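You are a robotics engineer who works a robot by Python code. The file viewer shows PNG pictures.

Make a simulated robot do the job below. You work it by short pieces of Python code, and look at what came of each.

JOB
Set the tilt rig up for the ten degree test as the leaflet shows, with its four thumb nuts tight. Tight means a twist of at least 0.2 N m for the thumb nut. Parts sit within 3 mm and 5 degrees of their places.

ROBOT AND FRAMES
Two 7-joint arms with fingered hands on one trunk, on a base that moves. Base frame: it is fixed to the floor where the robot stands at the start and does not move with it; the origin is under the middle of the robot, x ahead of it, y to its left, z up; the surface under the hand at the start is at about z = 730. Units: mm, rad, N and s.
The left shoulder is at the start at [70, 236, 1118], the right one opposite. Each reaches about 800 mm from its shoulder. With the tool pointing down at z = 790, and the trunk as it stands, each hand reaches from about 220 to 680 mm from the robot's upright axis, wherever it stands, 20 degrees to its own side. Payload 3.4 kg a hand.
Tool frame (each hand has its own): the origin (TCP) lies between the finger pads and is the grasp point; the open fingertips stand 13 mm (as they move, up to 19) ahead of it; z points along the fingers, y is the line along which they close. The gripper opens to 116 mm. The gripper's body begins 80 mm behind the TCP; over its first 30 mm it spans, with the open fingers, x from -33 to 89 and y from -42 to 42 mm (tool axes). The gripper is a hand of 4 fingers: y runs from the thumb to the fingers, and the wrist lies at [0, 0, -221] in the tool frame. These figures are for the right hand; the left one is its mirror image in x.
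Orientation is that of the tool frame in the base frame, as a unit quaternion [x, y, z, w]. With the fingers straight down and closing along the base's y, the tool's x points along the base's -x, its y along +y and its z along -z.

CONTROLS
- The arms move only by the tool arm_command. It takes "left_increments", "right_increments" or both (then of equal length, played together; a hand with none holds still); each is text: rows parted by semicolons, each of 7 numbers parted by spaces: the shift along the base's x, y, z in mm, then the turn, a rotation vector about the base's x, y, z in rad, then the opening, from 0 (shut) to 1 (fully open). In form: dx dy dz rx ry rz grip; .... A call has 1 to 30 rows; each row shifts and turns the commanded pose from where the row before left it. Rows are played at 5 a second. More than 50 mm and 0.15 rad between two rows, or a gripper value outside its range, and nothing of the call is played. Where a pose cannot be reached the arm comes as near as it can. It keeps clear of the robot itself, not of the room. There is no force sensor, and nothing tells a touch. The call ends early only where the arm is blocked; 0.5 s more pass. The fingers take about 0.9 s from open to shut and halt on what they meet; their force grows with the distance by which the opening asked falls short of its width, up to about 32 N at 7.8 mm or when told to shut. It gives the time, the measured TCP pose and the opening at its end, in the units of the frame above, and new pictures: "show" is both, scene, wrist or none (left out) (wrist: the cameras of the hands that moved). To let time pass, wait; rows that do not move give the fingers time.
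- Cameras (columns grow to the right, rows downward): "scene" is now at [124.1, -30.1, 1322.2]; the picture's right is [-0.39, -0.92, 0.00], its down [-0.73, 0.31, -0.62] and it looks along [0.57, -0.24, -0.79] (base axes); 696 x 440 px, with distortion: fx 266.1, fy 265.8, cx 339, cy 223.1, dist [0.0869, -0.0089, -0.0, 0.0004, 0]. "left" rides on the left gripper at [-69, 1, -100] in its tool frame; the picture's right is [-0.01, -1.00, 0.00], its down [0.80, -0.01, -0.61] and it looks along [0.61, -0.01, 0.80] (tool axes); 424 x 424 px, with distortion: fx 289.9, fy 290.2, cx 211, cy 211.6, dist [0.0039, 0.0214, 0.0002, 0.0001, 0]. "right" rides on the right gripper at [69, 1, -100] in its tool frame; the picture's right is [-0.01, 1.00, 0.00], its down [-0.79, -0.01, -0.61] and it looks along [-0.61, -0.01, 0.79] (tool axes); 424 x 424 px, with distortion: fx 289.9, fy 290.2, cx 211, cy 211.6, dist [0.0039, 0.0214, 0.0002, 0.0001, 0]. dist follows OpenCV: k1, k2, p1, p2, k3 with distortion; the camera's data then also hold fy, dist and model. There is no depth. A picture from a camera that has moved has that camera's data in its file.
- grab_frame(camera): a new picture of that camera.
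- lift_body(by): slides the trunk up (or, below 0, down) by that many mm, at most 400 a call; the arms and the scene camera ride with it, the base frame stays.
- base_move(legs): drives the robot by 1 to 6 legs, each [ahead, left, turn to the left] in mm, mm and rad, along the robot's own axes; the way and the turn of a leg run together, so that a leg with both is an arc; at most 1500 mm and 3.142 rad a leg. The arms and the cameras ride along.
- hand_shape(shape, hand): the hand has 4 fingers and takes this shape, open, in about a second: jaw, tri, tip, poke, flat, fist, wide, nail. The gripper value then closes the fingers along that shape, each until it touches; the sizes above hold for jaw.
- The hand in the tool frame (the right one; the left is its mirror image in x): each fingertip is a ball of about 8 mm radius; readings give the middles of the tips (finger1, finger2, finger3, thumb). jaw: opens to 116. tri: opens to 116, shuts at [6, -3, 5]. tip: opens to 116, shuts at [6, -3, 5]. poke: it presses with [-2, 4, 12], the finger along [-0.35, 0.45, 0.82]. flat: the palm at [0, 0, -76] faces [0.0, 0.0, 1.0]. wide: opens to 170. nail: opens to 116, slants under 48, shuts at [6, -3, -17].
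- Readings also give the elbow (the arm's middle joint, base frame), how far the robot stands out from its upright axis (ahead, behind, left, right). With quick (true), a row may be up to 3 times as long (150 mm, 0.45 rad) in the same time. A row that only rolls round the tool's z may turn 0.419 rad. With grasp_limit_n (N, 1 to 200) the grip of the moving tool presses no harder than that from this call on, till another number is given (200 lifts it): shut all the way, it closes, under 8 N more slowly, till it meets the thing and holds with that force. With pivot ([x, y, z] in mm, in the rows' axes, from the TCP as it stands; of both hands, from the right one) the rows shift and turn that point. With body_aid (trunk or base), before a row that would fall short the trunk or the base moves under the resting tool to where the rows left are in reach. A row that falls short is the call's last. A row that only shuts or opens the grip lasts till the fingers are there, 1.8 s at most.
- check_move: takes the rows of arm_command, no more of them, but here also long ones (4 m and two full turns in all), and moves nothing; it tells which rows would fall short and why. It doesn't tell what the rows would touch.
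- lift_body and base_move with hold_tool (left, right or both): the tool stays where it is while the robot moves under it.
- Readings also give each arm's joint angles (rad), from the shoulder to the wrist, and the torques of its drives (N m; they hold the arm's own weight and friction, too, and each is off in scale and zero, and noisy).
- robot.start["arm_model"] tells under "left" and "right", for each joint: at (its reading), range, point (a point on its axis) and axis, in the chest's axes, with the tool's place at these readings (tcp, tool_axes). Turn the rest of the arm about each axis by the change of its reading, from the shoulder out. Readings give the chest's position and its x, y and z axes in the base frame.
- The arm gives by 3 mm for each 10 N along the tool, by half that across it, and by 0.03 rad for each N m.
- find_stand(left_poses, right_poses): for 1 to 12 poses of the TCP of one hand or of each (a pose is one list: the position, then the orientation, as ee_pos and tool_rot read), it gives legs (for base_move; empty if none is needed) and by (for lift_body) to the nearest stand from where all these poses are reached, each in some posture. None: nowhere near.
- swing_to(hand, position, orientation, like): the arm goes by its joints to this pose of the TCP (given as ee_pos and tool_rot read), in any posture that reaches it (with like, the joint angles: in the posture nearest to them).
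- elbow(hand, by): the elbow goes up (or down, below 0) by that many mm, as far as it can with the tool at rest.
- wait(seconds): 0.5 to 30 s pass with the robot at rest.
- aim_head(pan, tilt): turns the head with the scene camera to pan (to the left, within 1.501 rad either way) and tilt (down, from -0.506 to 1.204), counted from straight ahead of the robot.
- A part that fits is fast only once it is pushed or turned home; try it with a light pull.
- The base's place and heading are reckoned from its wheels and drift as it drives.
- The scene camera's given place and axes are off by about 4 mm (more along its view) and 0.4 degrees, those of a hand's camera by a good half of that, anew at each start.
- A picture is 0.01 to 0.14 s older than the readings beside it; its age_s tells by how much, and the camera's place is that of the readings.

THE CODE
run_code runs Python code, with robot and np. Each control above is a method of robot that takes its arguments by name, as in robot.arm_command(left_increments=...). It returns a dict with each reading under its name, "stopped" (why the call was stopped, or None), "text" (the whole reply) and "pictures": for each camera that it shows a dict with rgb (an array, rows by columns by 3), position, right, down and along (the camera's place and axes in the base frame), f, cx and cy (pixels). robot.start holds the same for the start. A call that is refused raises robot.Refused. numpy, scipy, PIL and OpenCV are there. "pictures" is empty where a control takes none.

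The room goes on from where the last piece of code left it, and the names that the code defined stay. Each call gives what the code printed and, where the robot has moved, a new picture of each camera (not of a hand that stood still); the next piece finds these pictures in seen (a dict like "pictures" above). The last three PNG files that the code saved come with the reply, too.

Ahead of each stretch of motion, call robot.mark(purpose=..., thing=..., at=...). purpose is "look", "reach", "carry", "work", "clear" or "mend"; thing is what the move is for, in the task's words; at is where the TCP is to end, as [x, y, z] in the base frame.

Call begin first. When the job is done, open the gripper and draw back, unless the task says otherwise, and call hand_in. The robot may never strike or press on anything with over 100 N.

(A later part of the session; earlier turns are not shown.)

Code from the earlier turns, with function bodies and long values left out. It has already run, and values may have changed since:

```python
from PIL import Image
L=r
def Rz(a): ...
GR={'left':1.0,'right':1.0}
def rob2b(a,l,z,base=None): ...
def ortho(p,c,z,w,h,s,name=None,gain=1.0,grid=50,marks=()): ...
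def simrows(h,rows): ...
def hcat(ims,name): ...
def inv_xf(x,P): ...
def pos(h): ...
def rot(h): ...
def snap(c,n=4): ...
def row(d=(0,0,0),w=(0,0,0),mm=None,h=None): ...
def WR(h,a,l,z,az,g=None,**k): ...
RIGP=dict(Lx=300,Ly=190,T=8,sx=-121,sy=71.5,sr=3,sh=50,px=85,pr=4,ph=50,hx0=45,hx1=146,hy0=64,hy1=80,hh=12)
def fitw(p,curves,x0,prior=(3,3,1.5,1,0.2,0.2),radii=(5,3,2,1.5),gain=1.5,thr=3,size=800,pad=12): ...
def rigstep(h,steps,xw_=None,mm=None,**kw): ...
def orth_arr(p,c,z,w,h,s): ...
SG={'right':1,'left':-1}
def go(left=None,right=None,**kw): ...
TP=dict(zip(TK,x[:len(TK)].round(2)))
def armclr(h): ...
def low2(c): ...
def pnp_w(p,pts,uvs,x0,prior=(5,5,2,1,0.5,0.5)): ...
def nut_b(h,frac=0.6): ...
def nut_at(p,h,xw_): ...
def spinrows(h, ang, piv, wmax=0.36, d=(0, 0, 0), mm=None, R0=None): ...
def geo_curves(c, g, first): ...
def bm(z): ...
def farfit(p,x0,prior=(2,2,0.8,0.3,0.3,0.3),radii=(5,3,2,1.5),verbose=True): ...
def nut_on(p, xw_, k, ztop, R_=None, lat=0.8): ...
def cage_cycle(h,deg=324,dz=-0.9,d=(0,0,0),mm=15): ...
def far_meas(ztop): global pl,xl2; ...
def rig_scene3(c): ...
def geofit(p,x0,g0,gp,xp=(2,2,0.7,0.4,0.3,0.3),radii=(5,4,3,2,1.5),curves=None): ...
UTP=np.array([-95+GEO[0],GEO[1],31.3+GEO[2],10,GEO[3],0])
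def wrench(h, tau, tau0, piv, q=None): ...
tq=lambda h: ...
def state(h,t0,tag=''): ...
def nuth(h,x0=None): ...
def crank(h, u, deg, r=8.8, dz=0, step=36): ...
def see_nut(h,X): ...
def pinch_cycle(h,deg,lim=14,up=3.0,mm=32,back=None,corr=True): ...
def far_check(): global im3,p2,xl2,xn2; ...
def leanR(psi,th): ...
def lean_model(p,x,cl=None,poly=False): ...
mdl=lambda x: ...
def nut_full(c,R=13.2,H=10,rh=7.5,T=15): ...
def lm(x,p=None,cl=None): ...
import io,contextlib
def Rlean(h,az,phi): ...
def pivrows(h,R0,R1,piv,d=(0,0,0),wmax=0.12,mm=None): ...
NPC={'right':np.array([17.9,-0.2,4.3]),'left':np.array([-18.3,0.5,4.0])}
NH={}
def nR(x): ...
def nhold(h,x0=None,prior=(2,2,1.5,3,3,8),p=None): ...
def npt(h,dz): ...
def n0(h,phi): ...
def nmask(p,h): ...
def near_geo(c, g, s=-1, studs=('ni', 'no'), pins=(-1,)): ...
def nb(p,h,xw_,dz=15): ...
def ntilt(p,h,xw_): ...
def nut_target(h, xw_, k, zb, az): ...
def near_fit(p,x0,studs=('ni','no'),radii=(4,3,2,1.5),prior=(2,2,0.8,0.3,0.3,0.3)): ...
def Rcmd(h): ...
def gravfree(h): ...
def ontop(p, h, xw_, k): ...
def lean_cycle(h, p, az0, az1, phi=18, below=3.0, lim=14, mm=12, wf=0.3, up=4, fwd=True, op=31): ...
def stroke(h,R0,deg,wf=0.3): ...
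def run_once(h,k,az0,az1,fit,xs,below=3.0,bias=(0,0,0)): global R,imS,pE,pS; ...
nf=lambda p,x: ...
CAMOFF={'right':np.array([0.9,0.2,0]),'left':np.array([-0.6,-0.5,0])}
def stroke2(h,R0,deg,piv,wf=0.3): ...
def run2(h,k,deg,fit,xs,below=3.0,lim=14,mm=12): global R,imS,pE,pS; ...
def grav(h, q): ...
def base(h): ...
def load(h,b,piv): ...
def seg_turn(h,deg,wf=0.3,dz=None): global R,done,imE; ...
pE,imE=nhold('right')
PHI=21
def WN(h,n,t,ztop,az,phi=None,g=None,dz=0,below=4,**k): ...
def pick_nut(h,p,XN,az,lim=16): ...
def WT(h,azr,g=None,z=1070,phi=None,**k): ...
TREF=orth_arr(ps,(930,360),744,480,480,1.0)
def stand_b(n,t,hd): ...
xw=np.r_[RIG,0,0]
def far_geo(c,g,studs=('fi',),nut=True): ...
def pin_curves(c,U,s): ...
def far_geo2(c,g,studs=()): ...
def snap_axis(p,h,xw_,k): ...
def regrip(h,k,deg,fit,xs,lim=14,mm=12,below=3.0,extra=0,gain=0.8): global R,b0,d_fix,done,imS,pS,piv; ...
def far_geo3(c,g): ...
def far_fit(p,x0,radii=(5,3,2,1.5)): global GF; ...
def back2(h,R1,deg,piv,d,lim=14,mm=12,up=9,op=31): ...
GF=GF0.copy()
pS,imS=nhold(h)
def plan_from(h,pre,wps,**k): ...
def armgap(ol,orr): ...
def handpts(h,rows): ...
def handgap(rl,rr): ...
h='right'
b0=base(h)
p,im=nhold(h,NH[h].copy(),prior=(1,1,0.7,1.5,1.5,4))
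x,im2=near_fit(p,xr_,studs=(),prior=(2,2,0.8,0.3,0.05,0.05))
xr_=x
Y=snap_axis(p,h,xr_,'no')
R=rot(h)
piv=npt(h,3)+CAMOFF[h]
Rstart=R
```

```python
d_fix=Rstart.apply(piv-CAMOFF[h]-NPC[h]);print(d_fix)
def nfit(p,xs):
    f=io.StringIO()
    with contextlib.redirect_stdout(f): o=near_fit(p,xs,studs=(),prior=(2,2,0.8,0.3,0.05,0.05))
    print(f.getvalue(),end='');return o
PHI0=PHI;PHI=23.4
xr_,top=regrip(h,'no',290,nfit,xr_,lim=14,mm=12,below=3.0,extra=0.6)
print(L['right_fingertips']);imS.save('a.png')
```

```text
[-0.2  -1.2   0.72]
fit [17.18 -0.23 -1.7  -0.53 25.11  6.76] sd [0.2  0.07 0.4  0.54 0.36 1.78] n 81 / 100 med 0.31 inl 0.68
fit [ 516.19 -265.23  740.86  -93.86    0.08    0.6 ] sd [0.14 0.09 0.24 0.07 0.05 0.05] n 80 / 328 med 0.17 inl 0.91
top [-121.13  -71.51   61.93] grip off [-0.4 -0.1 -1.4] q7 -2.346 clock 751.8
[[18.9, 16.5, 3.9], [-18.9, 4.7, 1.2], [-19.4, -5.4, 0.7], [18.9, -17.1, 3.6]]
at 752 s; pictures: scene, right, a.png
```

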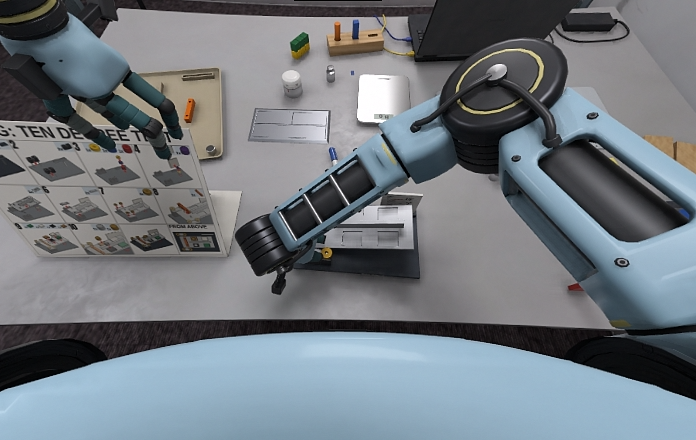

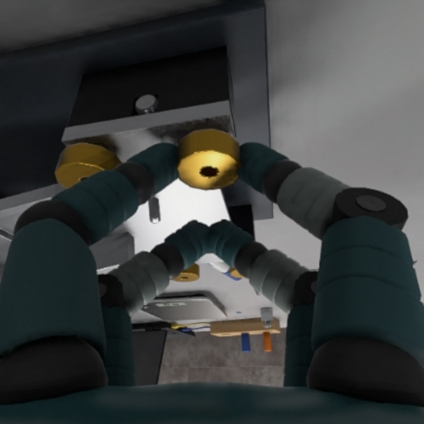

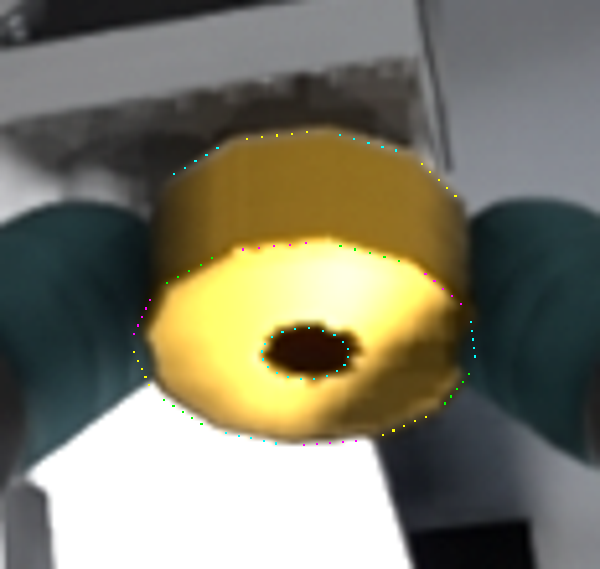

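```python
def cycle(h,k,fit,xs,deg,back,**kw):
    M,s=seg_turn(h,deg,0.32,-0.4)
    x_=NH[h]
    if abs(M)>0.15: print('twist high');return xs,None
    return regrip(h,k,back,fit,xs,**kw)
xr_,top=cycle(h,'no',nfit,xr_,300,300,lim=14,mm=12,below=3.0,extra=-0.4)
print(L['right_fingertips']);hcat([imE,imS],'a.png')
```

```text
fit [16.9   0.98 -1.07  0.62 24.15 -5.41] sd [0.16 0.05 0.32 0.39 0.29 1.31] n 83 / 100 med 0.07 inl 0.96
  turned 300 F [ 0.4 -1.4 -1.5] twist 0.072 j7 0.02 slip -12.2 [[19.7, 17.3, 5.6], [-18.9, 4.7, 1.2], [-19.4, -5.4, 0.7], [19.4, -16.0, 3.8]]
fit [17.66 -0.26  0.49  0.33 24.93 -1.97] sd [0.2  0.07 0.41 0.53 0.37 1.71] n 82 / 100 med 0.31 inl 0.65
fit [ 516.84 -266.14  740.62  -93.93    0.08    0.58] sd [0.14 0.1  0.22 0.07 0.05 0.05] n 80 / 328 med 0.18 inl 0.91
top [-121.08  -71.52   60.97] grip off [ 0.6 -0.1 -0.2] q7 -2.351 clock 760.6
[[19.1, 16.8, 4.6], [-19.0, 5.8, 0.1], [-19.0, -4.4, -0.5], [18.7, -16.6, 4.1]]
at 761 s; pictures: scene, a.png
```

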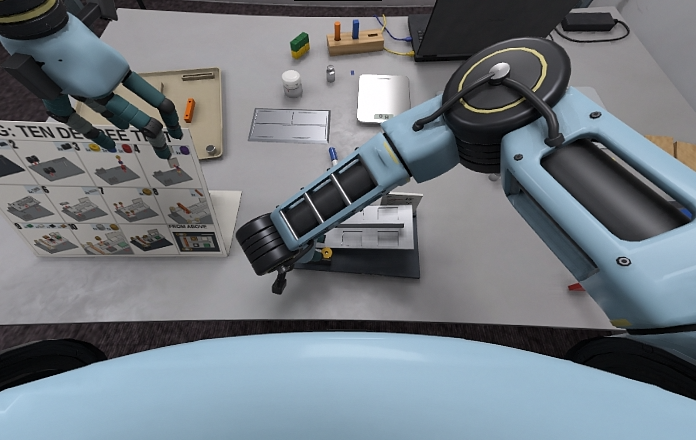

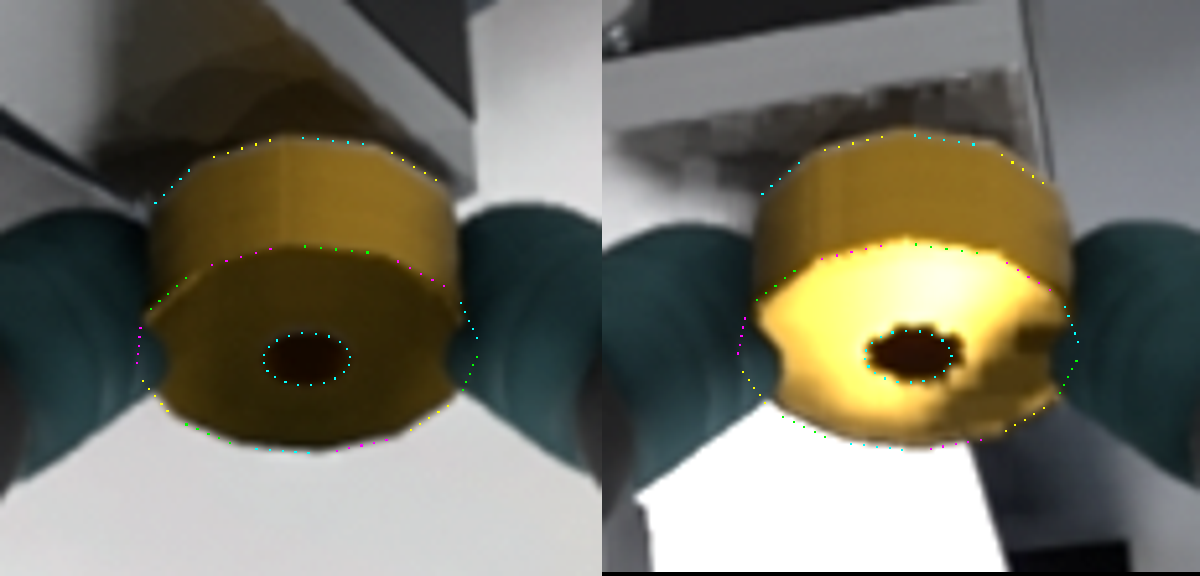

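```python
xr_,top=cycle(h,'no',nfit,xr_,300,300,lim=14,mm=12,below=3.0,extra=-0.6)
print(L['right_fingertips']);hcat([imE,imS],'a.png')
```

```text
fit [17.61  0.45  0.42  0.53 23.98  2.43] sd [0.16 0.05 0.33 0.44 0.3  1.42] n 80 / 100 med 0.08 inl 0.96
  turned 300 F [ 4.4 -0.4  1.3] twist 0.014 j7 0.01 slip 4.4 [[19.6, 17.5, 5.1], [-18.6, 5.6, 1.4], [-19.3, -5.0, 1.0], [19.5, -16.2, 4.4]]
fit [17.57 -0.32 -1.04 -0.78 25.05  5.55] sd [0.21 0.07 0.41 0.59 0.35 1.78] n 84 / 100 med 0.31 inl 0.63
fit [ 516.84 -265.11  741.26  -93.99    0.06    0.56] sd [0.15 0.09 0.23 0.07 0.05 0.05] n 78 / 328 med 0.18 inl 0.94
top [-121.13  -71.5    60.37] grip off [-0.3 -0.2 -0.2] q7 -2.353 clock 769.6
[[18.8, 17.9, 3.7], [-19.2, 7.0, 1.3], [-18.9, -6.6, 1.4], [19.7, -18.6, 3.1]]
at 770 s; pictures: scene, a.png
```

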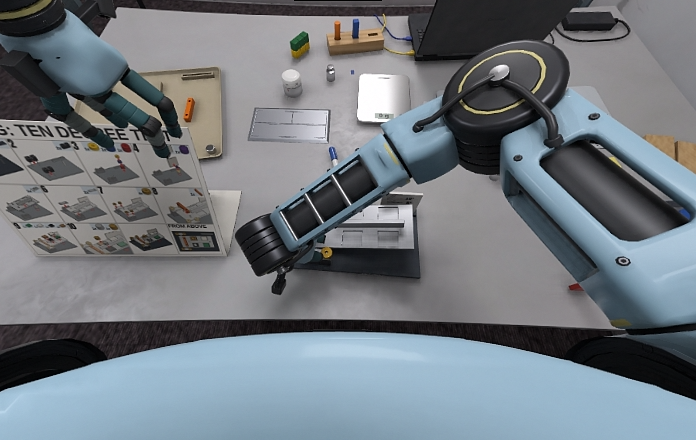

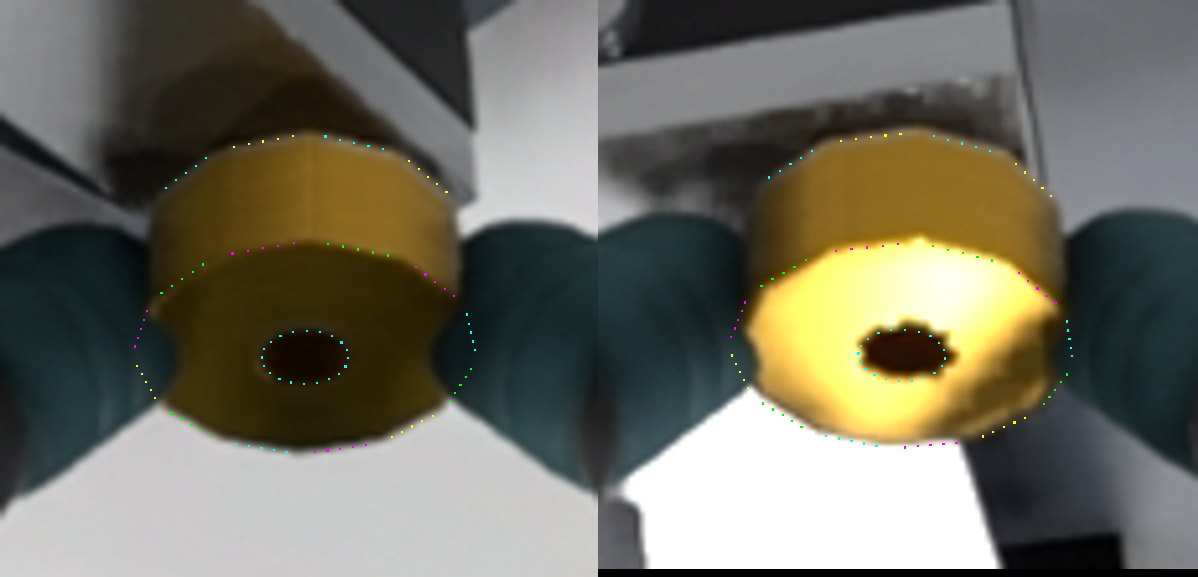

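```python
xr_,top=cycle(h,'no',nfit,xr_,305,305,lim=14,mm=12,below=3.0,extra=-0.5)
print(L['right_fingertips']);hcat([imE,imS],'a.png')
```

```text
fit [17.07  0.95  0.62  0.25 23.78 15.57] sd [0.16 0.05 0.33 0.44 0.31 1.37] n 81 / 100 med 0.07 inl 0.94
  turned 305 F [-1.1 -1.6 -1.5] twist 0.114 j7 0.03 slip 10.0 [[18.7, 16.9, 4.7], [-19.4, 6.7, 1.2], [-19.0, -5.5, -0.7], [19.3, -16.4, 4.1]]
fit [17.44  0.34  0.51  3.19 25.36 24.33] sd [0.18 0.07 0.38 0.58 0.38 1.68] n 88 / 105 med 0.42 inl 0.68
fit [ 516.29 -264.24  741.15  -93.86    0.05    0.55] sd [0.15 0.09 0.24 0.07 0.05 0.05] n 80 / 328 med 0.2 inl 0.92
top [-121.51  -71.42   59.3 ] grip off [-0.3  0.5  1.1] q7 -2.347 clock 778.3
[[19.5, 16.7, 4.4], [-19.4, 7.1, 0.6], [-18.8, -3.4, 0.2], [18.5, -17.5, 3.8]]
at 778 s; pictures: scene, a.png
```

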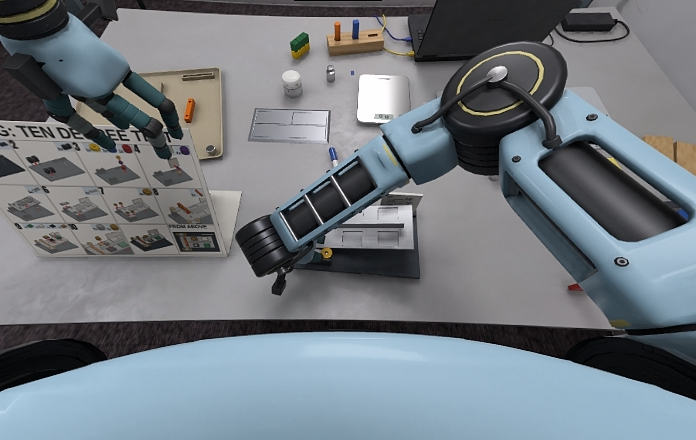

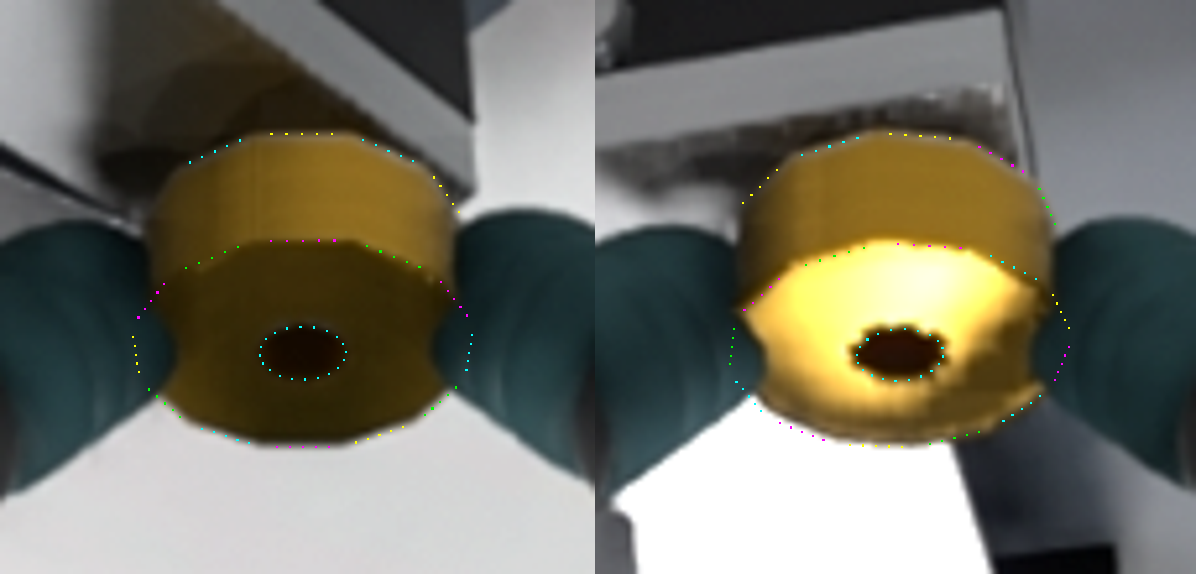

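```python
piv[1]=-0.2;print(piv)
M,s=seg_turn(h,215,0.32,-0.5);imE.save('a.png');print(tq(h),b0,L['right_joint angles'][6])
```

```text
[17.52 -0.2   5.13]
fit [16.5   0.11  0.82  1.08 25.3  -1.51] sd [0.19 0.06 0.38 0.49 0.37 1.67] n 79 / 100 med 0.18 inl 0.85
  turned 215 F [ 4.3 -2.5 -1.9] twist 0.02 j7 -0.02 slip 4.2 [[18.4, 15.7, 3.6], [-19.4, 7.1, 0.6], [-19.1, -3.9, 1.0], [18.4, -16.7, 3.7]]
[12.66  0.95  7.17  0.97 -0.73 -0.26 -0.02] [ 7.42  0.35  2.41  0.32  0.18 -0.14  0.02] 0.681
at 781 s; pictures: scene, right, a.png
```

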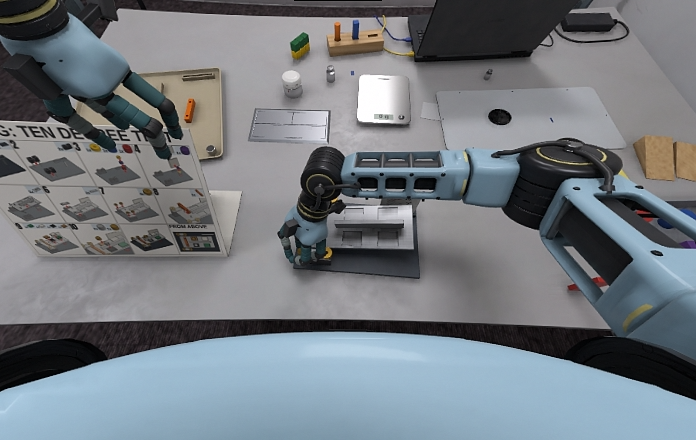

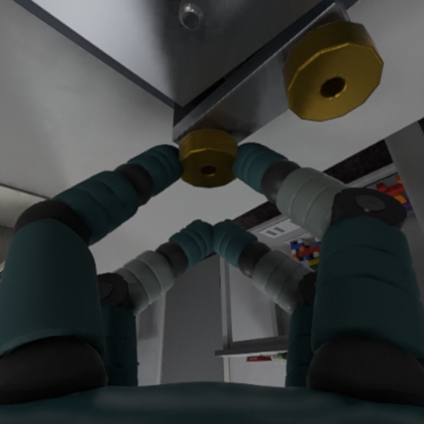

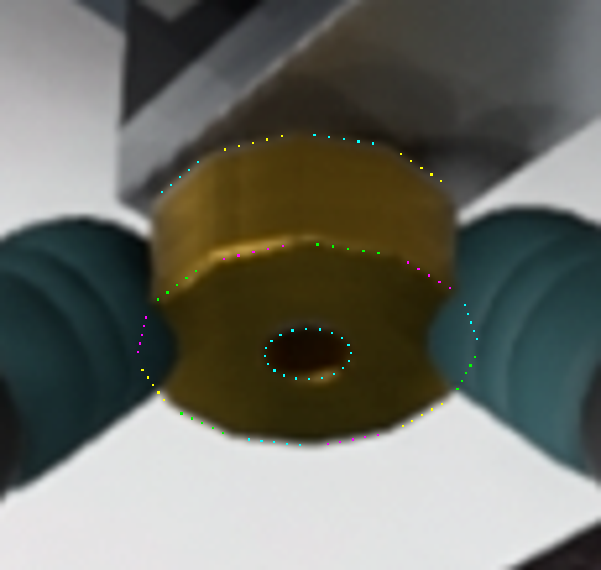

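```python
M,s=seg_turn(h,55,0.25,-0.15)
if M<0.13: M,s=seg_turn(h,40,0.2,-0.1)
imE.save('a.png');print(tq(h),L['right_joint angles'][6])
```

```text
fit [16.69  0.57  0.87 -0.41 24.65  0.18] sd [0.21 0.07 0.41 0.49 0.35 1.62] n 79 / 100 med 0.2 inl 0.81
  turned 270 F [ 1.7 -3.6 -0.9] twist 0.037 j7 -0.06 slip 1.7 [[19.5, 16.2, 4.8], [-19.4, 7.1, 0.6], [-19.1, -3.9, 1.0], [19.4, -17.3, 3.9]]
fit [16.84  1.17  1.7   0.25 24.   26.6 ] sd [0.17 0.05 0.34 0.45 0.31 1.47] n 79 / 100 med 0.09 inl 0.96
  turned 310 F [-1.  -3.3 -0.7] twist 0.148 j7 0.08 slip -3.6 [[19.1, 17.8, 4.5], [-19.4, 7.1, 0.6], [-19.1, -3.9, 1.0], [17.5, -16.4, 4.6]]
[10.47 -1.23  6.43  2.34 -1.18  0.31  0.08] 2.674
at 784 s; pictures: scene, right, a.png
```

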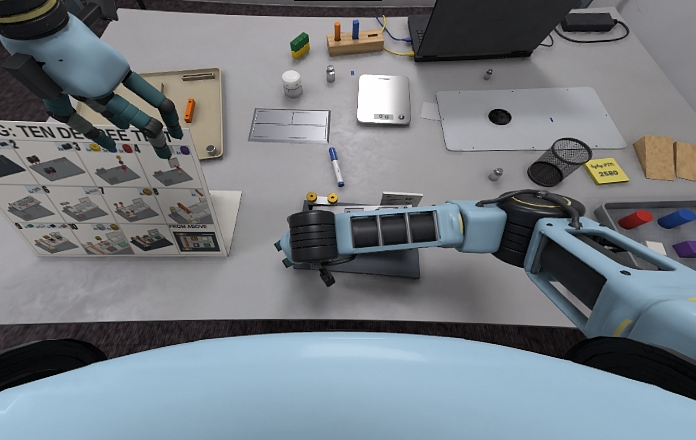

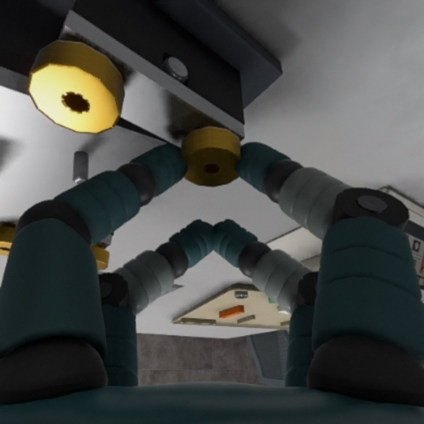

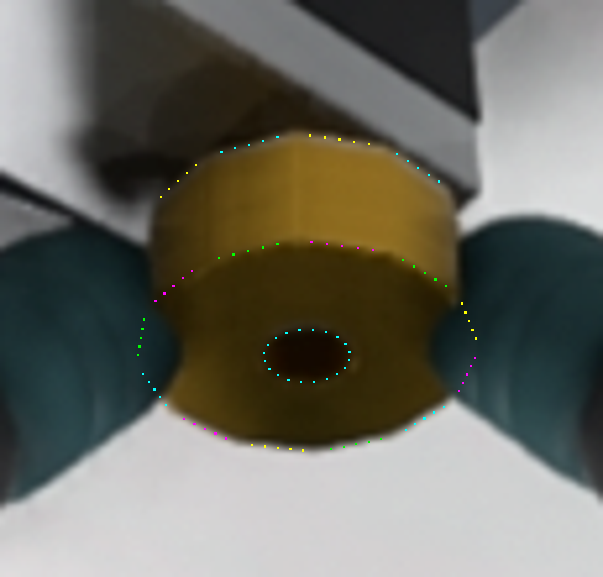

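```python
d=R.apply(npt(h,3)-piv);d[2]=0;Rn=Rz(np.radians(90))*R;d2=Rn.apply(piv-NPC[h]);d2[2]=0;d=(d+d2)*0.8+[0,0,-0.7];print(d)
b=spinrows(h,-np.radians(90),piv,0.42,d,mm=32,R0=R);b[0][2]+=3;b[1][2]+=1.5;b[-1][2]-=3
go(right=[row((0,0,2.5),mm=32,h=h)]+b+[row((0,0,-4),mm=32,h=h)],quick=True,grasp_limit_n=30);R=Rn
p,im=nhold(h,n0(h,PHI));im.save('a.png')
nmask(p,h)
print(NH[h],npt(h,3),L['right_fingertips'],tq(h),base(h),inv_xf(xr_,pos(h)+rot(h).apply(NPC[h])))
```

```text
[-0.89  1.6  -0.7 ]
fit [16.24  0.58  1.5   0.4  23.19 26.32] sd [0.15 0.05 0.29 0.47 0.32 1.28] n 99 / 100 med 0.11 inl 0.86
[16.24  0.58  1.5   0.4  23.19 26.32] [17.42  0.56  4.26] [[18.9, 24.9, 4.3], [-19.0, 23.6, 5.0], [-18.9, -23.5, 3.7], [18.1, -23.6, 4.7]] [10.86 -1.38  6.23  2.11  0.27 -0.15 -0.02] [ 7.32  0.13  2.07  0.34 -0.09  0.24 -0.02] [-119.75  -69.37   55.99]
at 786 s; pictures: scene, right, a.png
```

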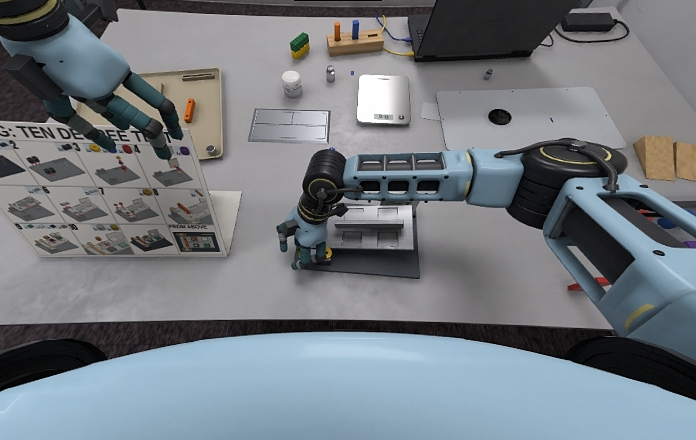

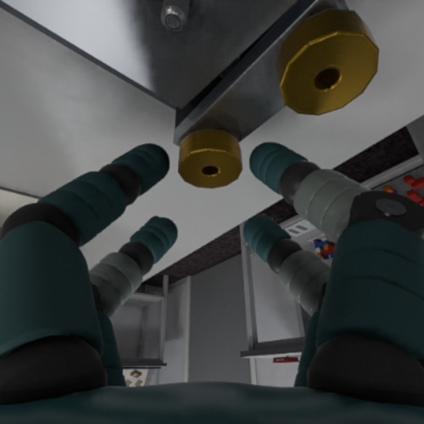

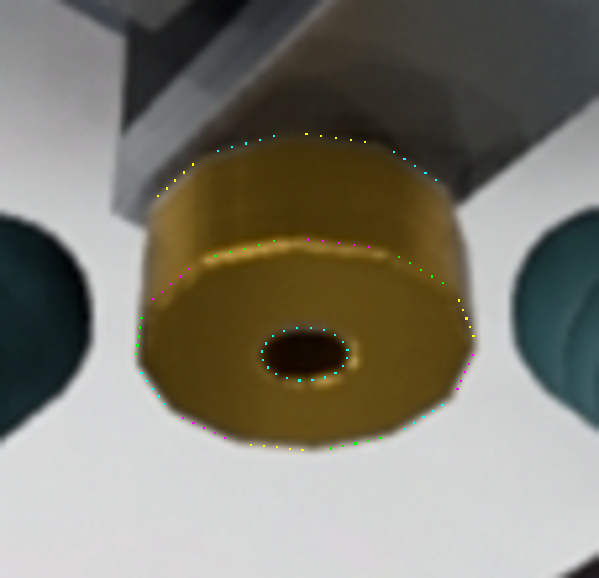

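```python
bfree=base(h);d=R.apply([-0.4,0.5,0]);d[2]=-0.4;piv=npt(h,3)+CAMOFF[h]-R.inv().apply(d);print(piv)
go(right=[row(d,mm=26,h=h)]+[row(mm=10,h=h)]*3,grasp_limit_n=30)
pS,imS=nhold(h);print(L['right_fingertips'],load(h,bfree,piv))
b0=bfree;done=0
M,s=seg_turn(h,35,0.15,0.0)
print(tq(h),L['right_joint angles'],pos(h)+rot(h).apply(piv)-(pS['tp']+pS['tR'].apply(piv)));hcat([imS,imE],'a.png')
```

```text
[17.5  -0.04  3.74]
fit [16.76  0.38 -0.67  0.86 25.09 26.16] sd [0.17 0.06 0.35 0.47 0.35 1.57] n 83 / 105 med 0.21 inl 0.87
[[19.2, 16.4, 4.1], [-18.6, 5.1, 1.2], [-18.9, -5.0, 0.8], [18.6, -15.8, 2.7]] (array([-0.4,  1.2, -1.4]), 0.054)
fit [16.78 -0.24 -1.54  0.28 26.09 19.53] sd [0.23 0.08 0.44 0.52 0.38 1.87] n 79 / 100 med 0.27 inl 0.77
  turned 35 F [-0.   2.8 -1.8] twist 0.276 j7 0.32 slip -6.6 [[18.7, 16.1, 4.0], [-18.6, 5.1, 1.2], [-18.9, -5.0, 0.8], [16.9, -17.1, 4.3]]
[ 9.69 -1.39  5.91  3.85  0.55 -0.39  0.32] [1.082, 0.333, -1.651, 1.869, -2.082, 1.07, 1.58] [-1.05  1.14  0.84]
at 790 s; pictures: scene, right, a.png
```

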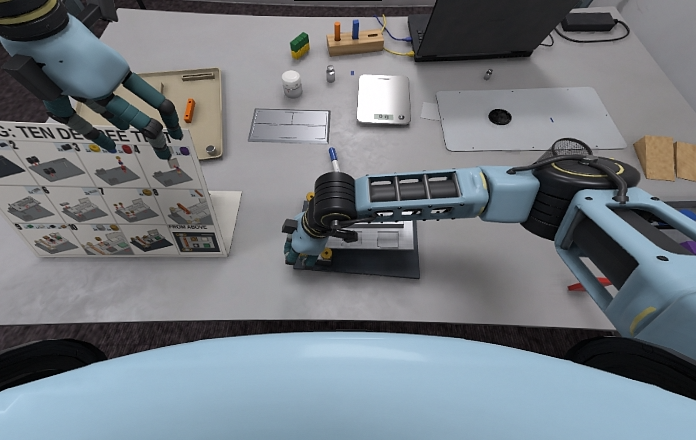

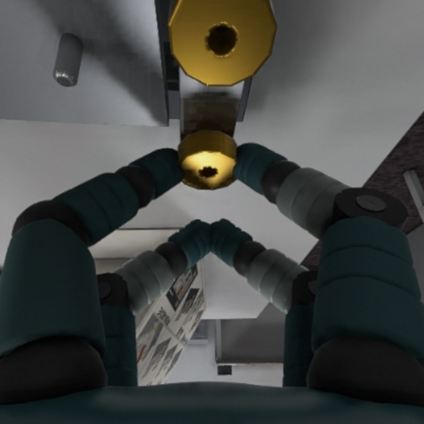

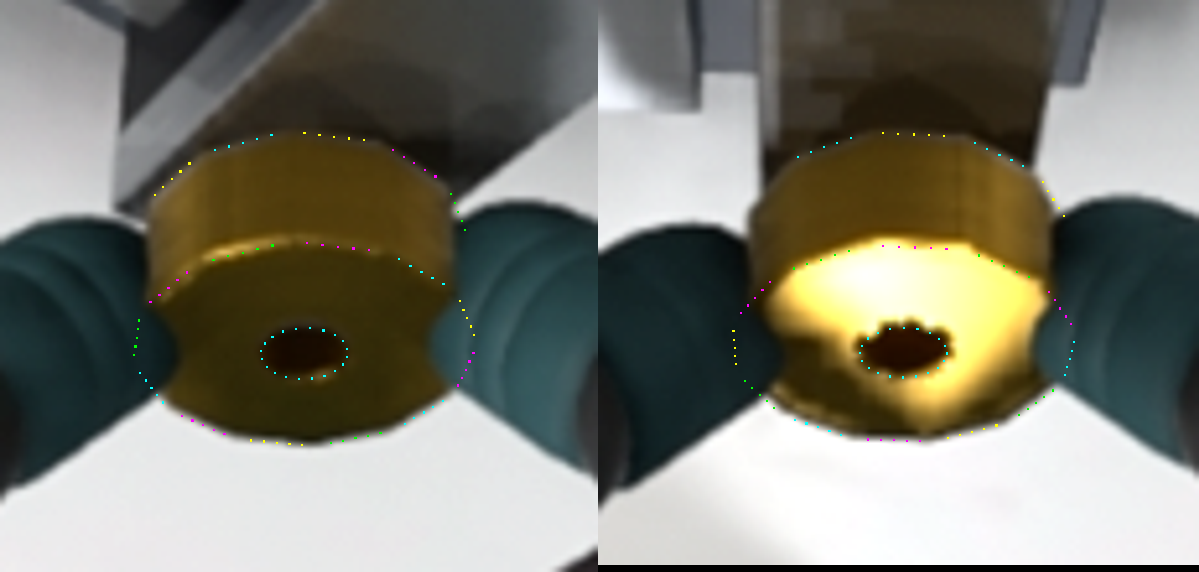

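```python
M,s=seg_turn(h,20,0.13,0.0)
print(tq(h));imE.save('a.png')
```

```text
fit [17.13  0.13 -3.89  0.49 18.97 11.74] sd [0.24 0.11 0.46 0.78 0.65 2.1 ] n 58 / 105 med 0.24 inl 0.69
  turned 55 F [-8.3  1.2 -1.2] twist 0.153 j7 0.17 slip -7.8 [[19.4, 14.9, 4.7], [-18.6, 5.1, 1.2], [-18.9, -5.0, 0.8], [18.3, -14.7, 2.6]]
[11.99 -4.56  9.25  4.18 -0.79 -2.07  0.17]
at 791 s; pictures: scene, right, a.png
```

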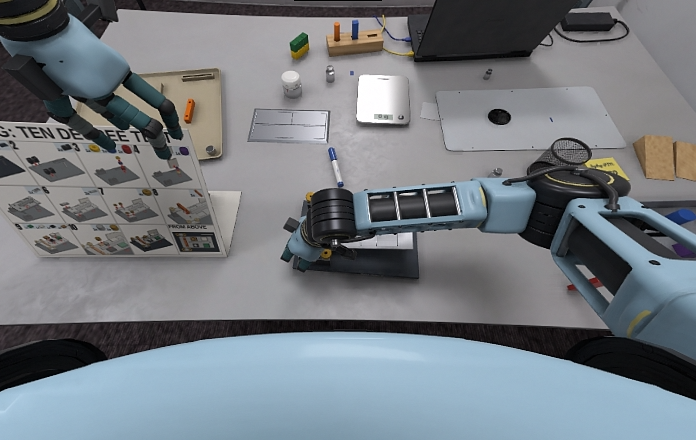

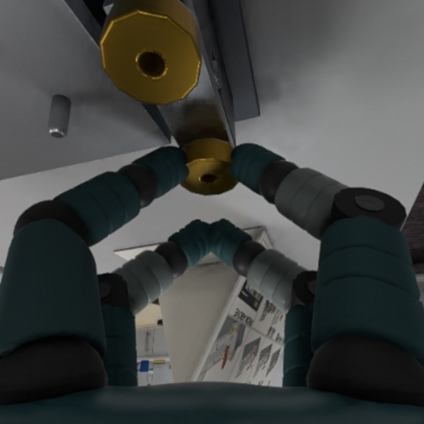

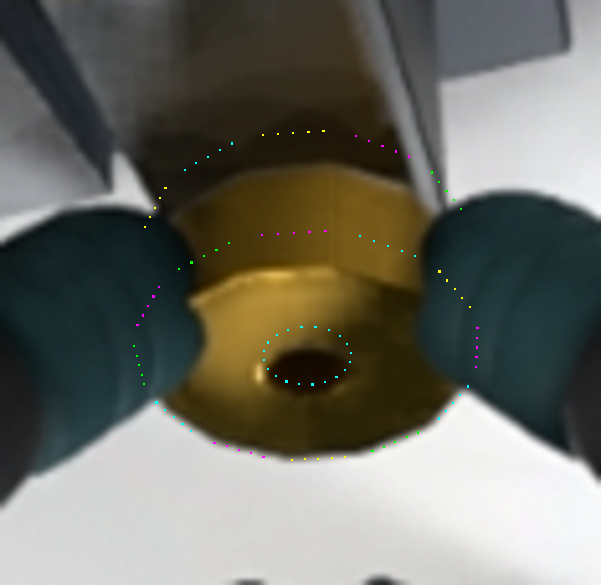

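```python
p,im=nhold(h,np.array([13.5,0,0,0,24,8]),prior=(3,2,1.5,2,2,8));print(NH[h])
robot.mark(purpose='mend',thing='near outer thumb nut',at=[float(v) for v in pos(h)])
b=spinrows(h,-np.radians(45),piv,0.42,np.array([0,0,0.]),mm=32,R0=R);b[0][2]+=2;b[-1][2]-=2
go(right=[row((0,0,1.5),mm=32,h=h)]+b+[row((0,0,-1.5),mm=32,h=h)],quick=True,grasp_limit_n=32);R=Rz(np.radians(45))*R
p,im2=nhold(h,n0(h,PHI));hcat([im,im2],'a.png')
print(NH[h],npt(h,3),L['right_fingertips'],tq(h),base(h),inv_xf(xr_,pos(h)+rot(h).apply(NPC[h])),(rot(h)*R.inv()).as_rotvec().round(3))
```

```text
fit [12.41  0.02  1.76  0.03 23.52  9.1 ] sd [0.21 0.07 0.38 0.47 0.33 1.62] n 74 / 100 med 0.11 inl 0.99
[12.41  0.02  1.76  0.03 23.52  9.1 ]
fit [16.38 -1.07  1.53  0.15 23.19 22.34] sd [0.14 0.05 0.27 0.46 0.29 1.19] n 105 / 105 med 0.11 inl 0.86
[16.38 -1.07  1.53  0.15 23.19 22.34] [17.56 -1.08  4.29] [[19.0, 23.1, 4.2], [-18.8, 23.3, 3.7], [-19.3, -22.9, 4.6], [18.8, -23.9, 5.7]] [10.58 -1.17  6.1   2.15  0.17 -0.25 -0.03] [ 7.13  0.34  1.92  0.3  -0.09  0.23 -0.03] [-118.79  -71.02   56.43] [ 0.  0. -0.]
at 792 s; pictures: scene, right, a.png
```

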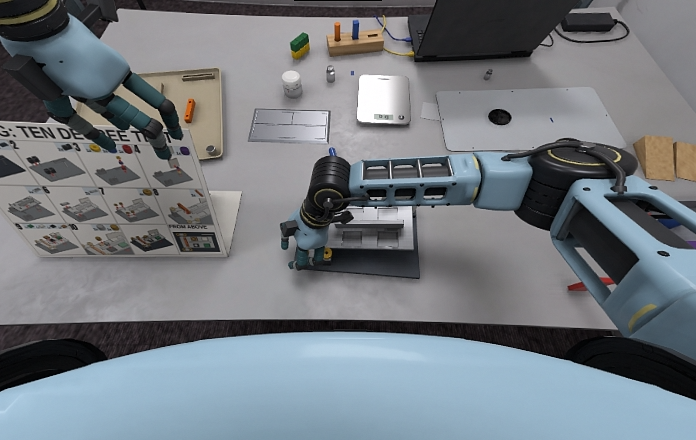

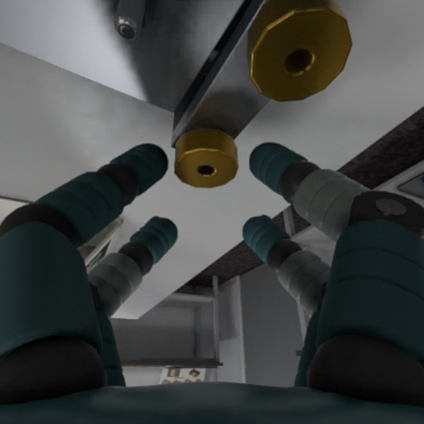

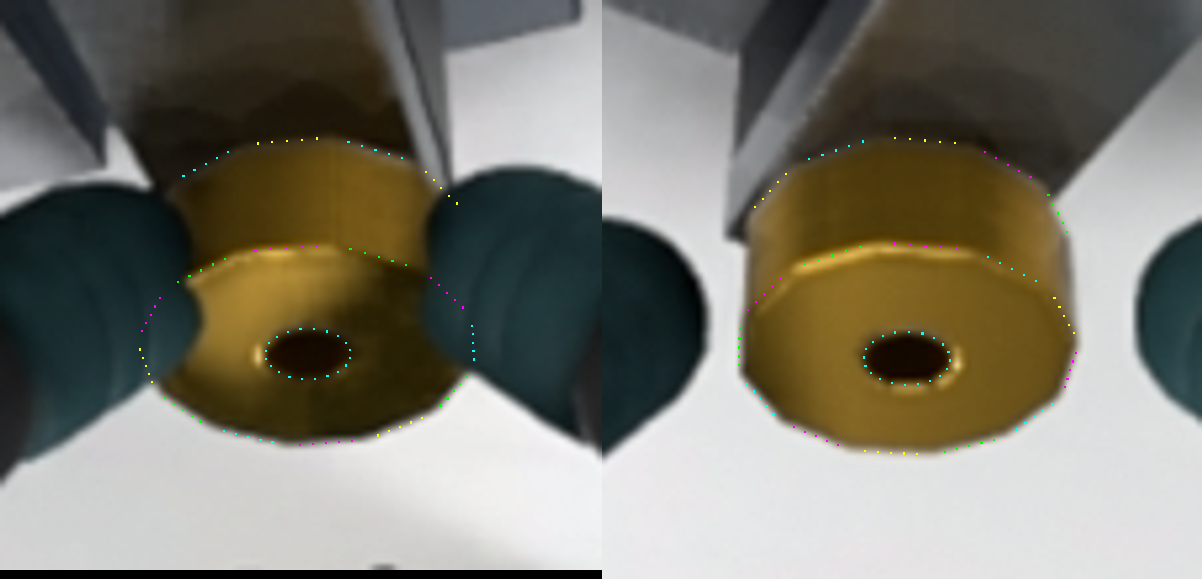

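```python
bfree=base(h);d=R.apply([-0.9,-0.7,0]);d[2]=-0.5;piv=npt(h,3)+CAMOFF[h]-R.inv().apply(d);print(piv)
robot.mark(purpose='work',thing='near outer thumb nut',at=[float(v) for v in pos(h)+d])
go(right=[row(d,mm=26,h=h)]+[row(mm=8,h=h)]*3,grasp_limit_n=32)
pS,imS=nhold(h,NH[h]+np.r_[1,0.7,-1,0,0,0]);print(L['right_fingertips'],load(h,bfree,piv))
b0=bfree;done=0
M,s=seg_turn(h,20,0.13,0.0)
print(tq(h),L['right_joint angles'],pos(h)+rot(h).apply(piv)-(pS['tp']+pS['tR'].apply(piv)));hcat([imS,imE],'a.png')
```

```text
[18.02 -0.48  3.5 ]
fit [17.33  0.66 -1.27  0.6  25.48 21.89] sd [0.2  0.06 0.39 0.51 0.36 1.72] n 77 / 100 med 0.18 inl 0.9
[[18.9, 16.9, 4.4], [-18.7, 5.1, -0.8], [-18.9, -5.0, -1.2], [19.2, -15.6, 2.0]] (array([-0.9,  1. , -2.4]), -0.104)
fit [17.8  -0.46 -1.57 -0.21 25.67  3.87] sd [0.21 0.08 0.41 0.55 0.34 1.75] n 77 / 100 med 0.21 inl 0.73
  turned 20 F [-2.3 -1.  -4.8] twist 0.219 j7 0.19 slip 12.0 [[19.5, 16.2, 3.1], [-18.7, 5.1, -0.8], [-18.9, -5.0, -1.2], [17.0, -15.6, 2.4]]
[12.16 -1.23  8.22  2.94 -0.08 -0.85  0.19] [1.101, 0.326, -1.662, 1.845, -2.018, 1.052, 1.468] [ 0.19 -1.22  1.03]
at 795 s; pictures: scene, right, a.png
```

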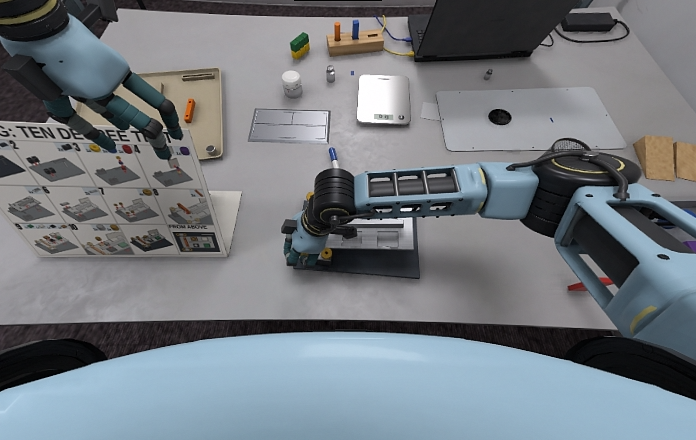

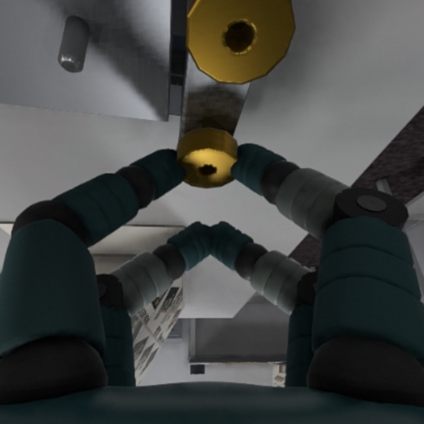

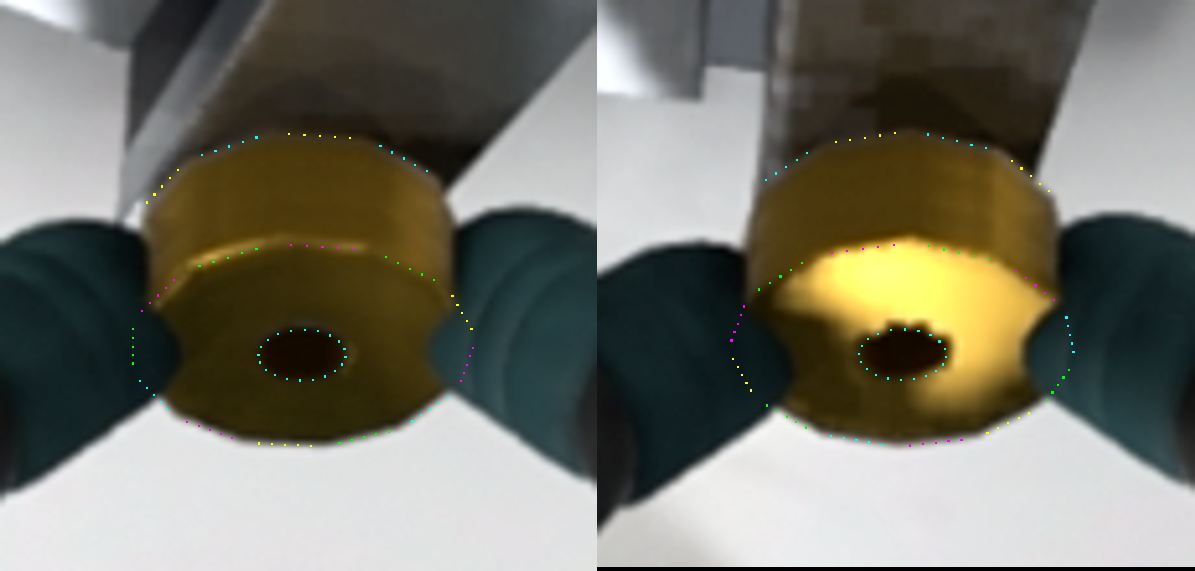

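```python
M,s=seg_turn(h,14,0.12,-0.3)
print(tq(h),NH[h]);imE.save('a.png')
```

```text
fit [17.75 -0.29 -1.37  0.26 25.75 -2.07] sd [0.19 0.07 0.38 0.49 0.33 1.59] n 80 / 100 med 0.22 inl 0.79
  turned 34 F [-2.1 -4.1 -2.5] twist 0.436 j7 0.36 slip -5.9 [[19.5, 16.2, 3.1], [-18.7, 5.1, -0.8], [-18.9, -5.0, -1.2], [17.4, -15.4, 4.3]]
[12.31 -0.13  8.46  1.5  -0.98 -0.55  0.36] [17.75 -0.29 -1.37  0.26 25.75 -2.07]
at 797 s; pictures: scene, right, a.png
```

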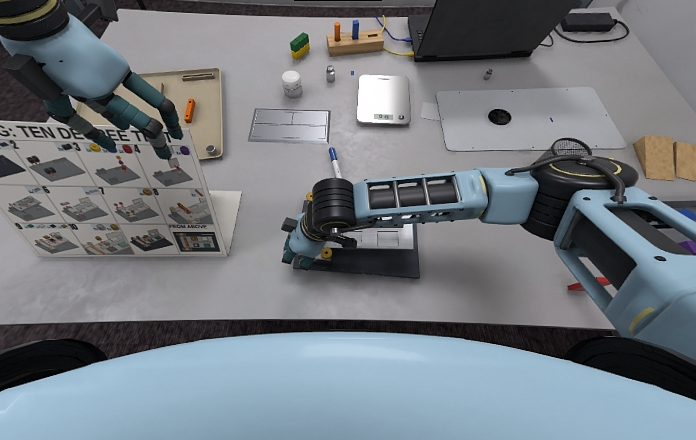

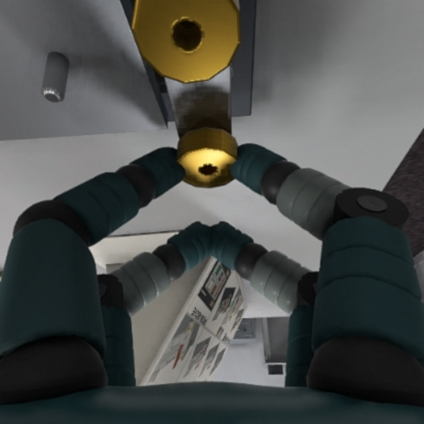

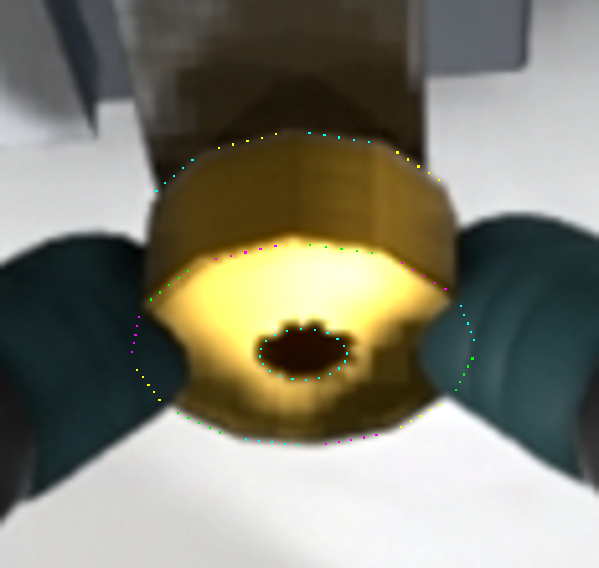

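```python
PHI=PHI0
pre=[row((0,0,.5),mm=24,h='right'),row((0,0,3),mm=33,h='right')];pr=pos('right')
rr=plan_from('right',pre,[dict(p=pr+[0,0,45],R=rot('right'),g=None),WR('right',400,-200,1070,-20,60)])
print(handgap(None,rr));o=simrows('right',rr)
robot.mark(purpose='clear',thing='near outer thumb nut',at=[float(v) for v in rob2b(400,-200,1070)])
go(right=rr,grasp_limit_n=200)
print(TP,UTP,RIGP)
```

```text
[278. 277. 272. 266. 275. 289. 304. 322. 342. 364. 386. 411. 433. 453. 460.]
right rows 15 err 0.0/0.000 clr 127 q [ 1.66  0.98 -1.3   2.05 -1.36  1.85 -0.11] elb [ 373. -664. 1203.]
{'x0': np.float64(-20.49), 'x1': 219, 'hw': 55, 'r0': 45, 'r1': 198.5, 'rw': np.float64(4.3), 'rh': 21.5, 'p1': np.float64(84.37), 'p2': np.float64(165.12), 'py': np.float64(30.96), 'pl': np.float64(22.72), 'pw': np.float64(18.95), 'az': -11.7, 'ar': 5, 'al': 83, 'pin': 17.5, 'T': 7, 'ax': -0.6} [-96.02   1.38  30.24  10.    -0.12   0.  ] {'Lx': 299.8, 'Ly': 189.6, 'T': 10, 'sx': -121, 'sy': 72, 'sr': 2.87, 'sh': 51, 'px': 85, 'pr': 3.9, 'ph': 51.5, 'hx0': 46, 'hx1': 148, 'hy0': 64, 'hy1': 80, 'hh': 10, 'ds': 0, 'hw': 4.5}
at 801 s; pictures: scene, right
```

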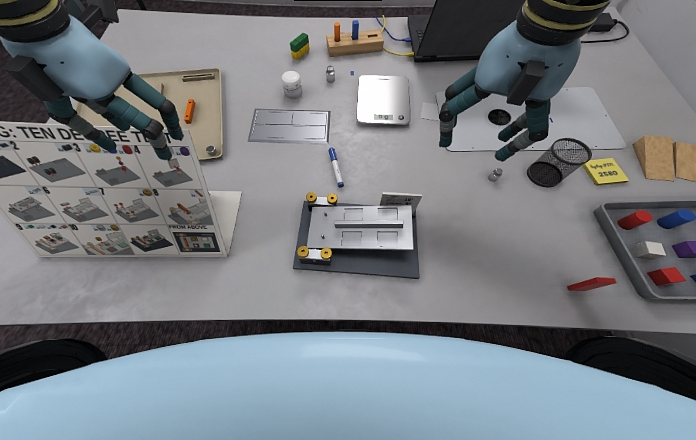

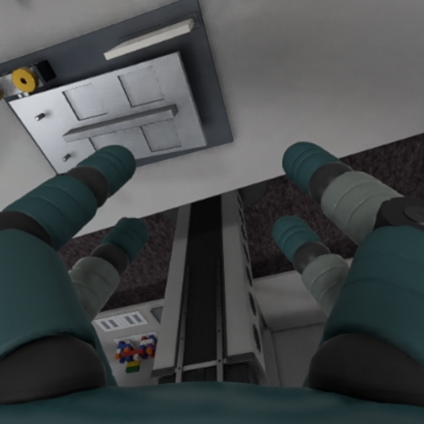

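```python
ps=snap('scene',8)
x,im=fitw(ps,rig_scene3,xw);print(x)
RREF=orth_arr(ps,(500,-267),741,400,280,1.0)
UTP=np.array([-95+GF[0],GF[1],31.3+GF[2],10,GF[3],0])
im=ortho(ps,(515,-265),780,400,280,2.5,None,1.2,0);im.save('a.png')
Image.fromarray(np.clip(TREF*1.2,0,255).astype(np.uint8)).resize((1200,1200),Image.BICUBIC).save('b.png')
import os;print([f for f in os.listdir('.') if f.endswith('png')][:200])
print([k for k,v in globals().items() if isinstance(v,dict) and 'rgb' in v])
```

```text
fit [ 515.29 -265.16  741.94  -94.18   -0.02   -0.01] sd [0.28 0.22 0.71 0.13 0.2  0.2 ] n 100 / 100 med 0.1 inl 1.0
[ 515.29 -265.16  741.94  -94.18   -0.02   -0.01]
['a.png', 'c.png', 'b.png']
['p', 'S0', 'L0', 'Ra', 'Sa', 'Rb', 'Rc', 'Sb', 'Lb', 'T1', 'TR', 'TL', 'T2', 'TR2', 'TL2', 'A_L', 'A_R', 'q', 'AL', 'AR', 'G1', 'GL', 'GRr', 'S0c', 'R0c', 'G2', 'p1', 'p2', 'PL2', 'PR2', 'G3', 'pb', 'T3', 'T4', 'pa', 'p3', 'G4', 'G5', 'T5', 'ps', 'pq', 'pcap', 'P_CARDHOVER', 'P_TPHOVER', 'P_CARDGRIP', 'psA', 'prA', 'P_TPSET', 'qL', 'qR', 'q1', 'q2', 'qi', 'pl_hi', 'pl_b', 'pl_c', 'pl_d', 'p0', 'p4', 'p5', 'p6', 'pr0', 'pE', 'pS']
at 801 s; pictures: a.png, b.png
```

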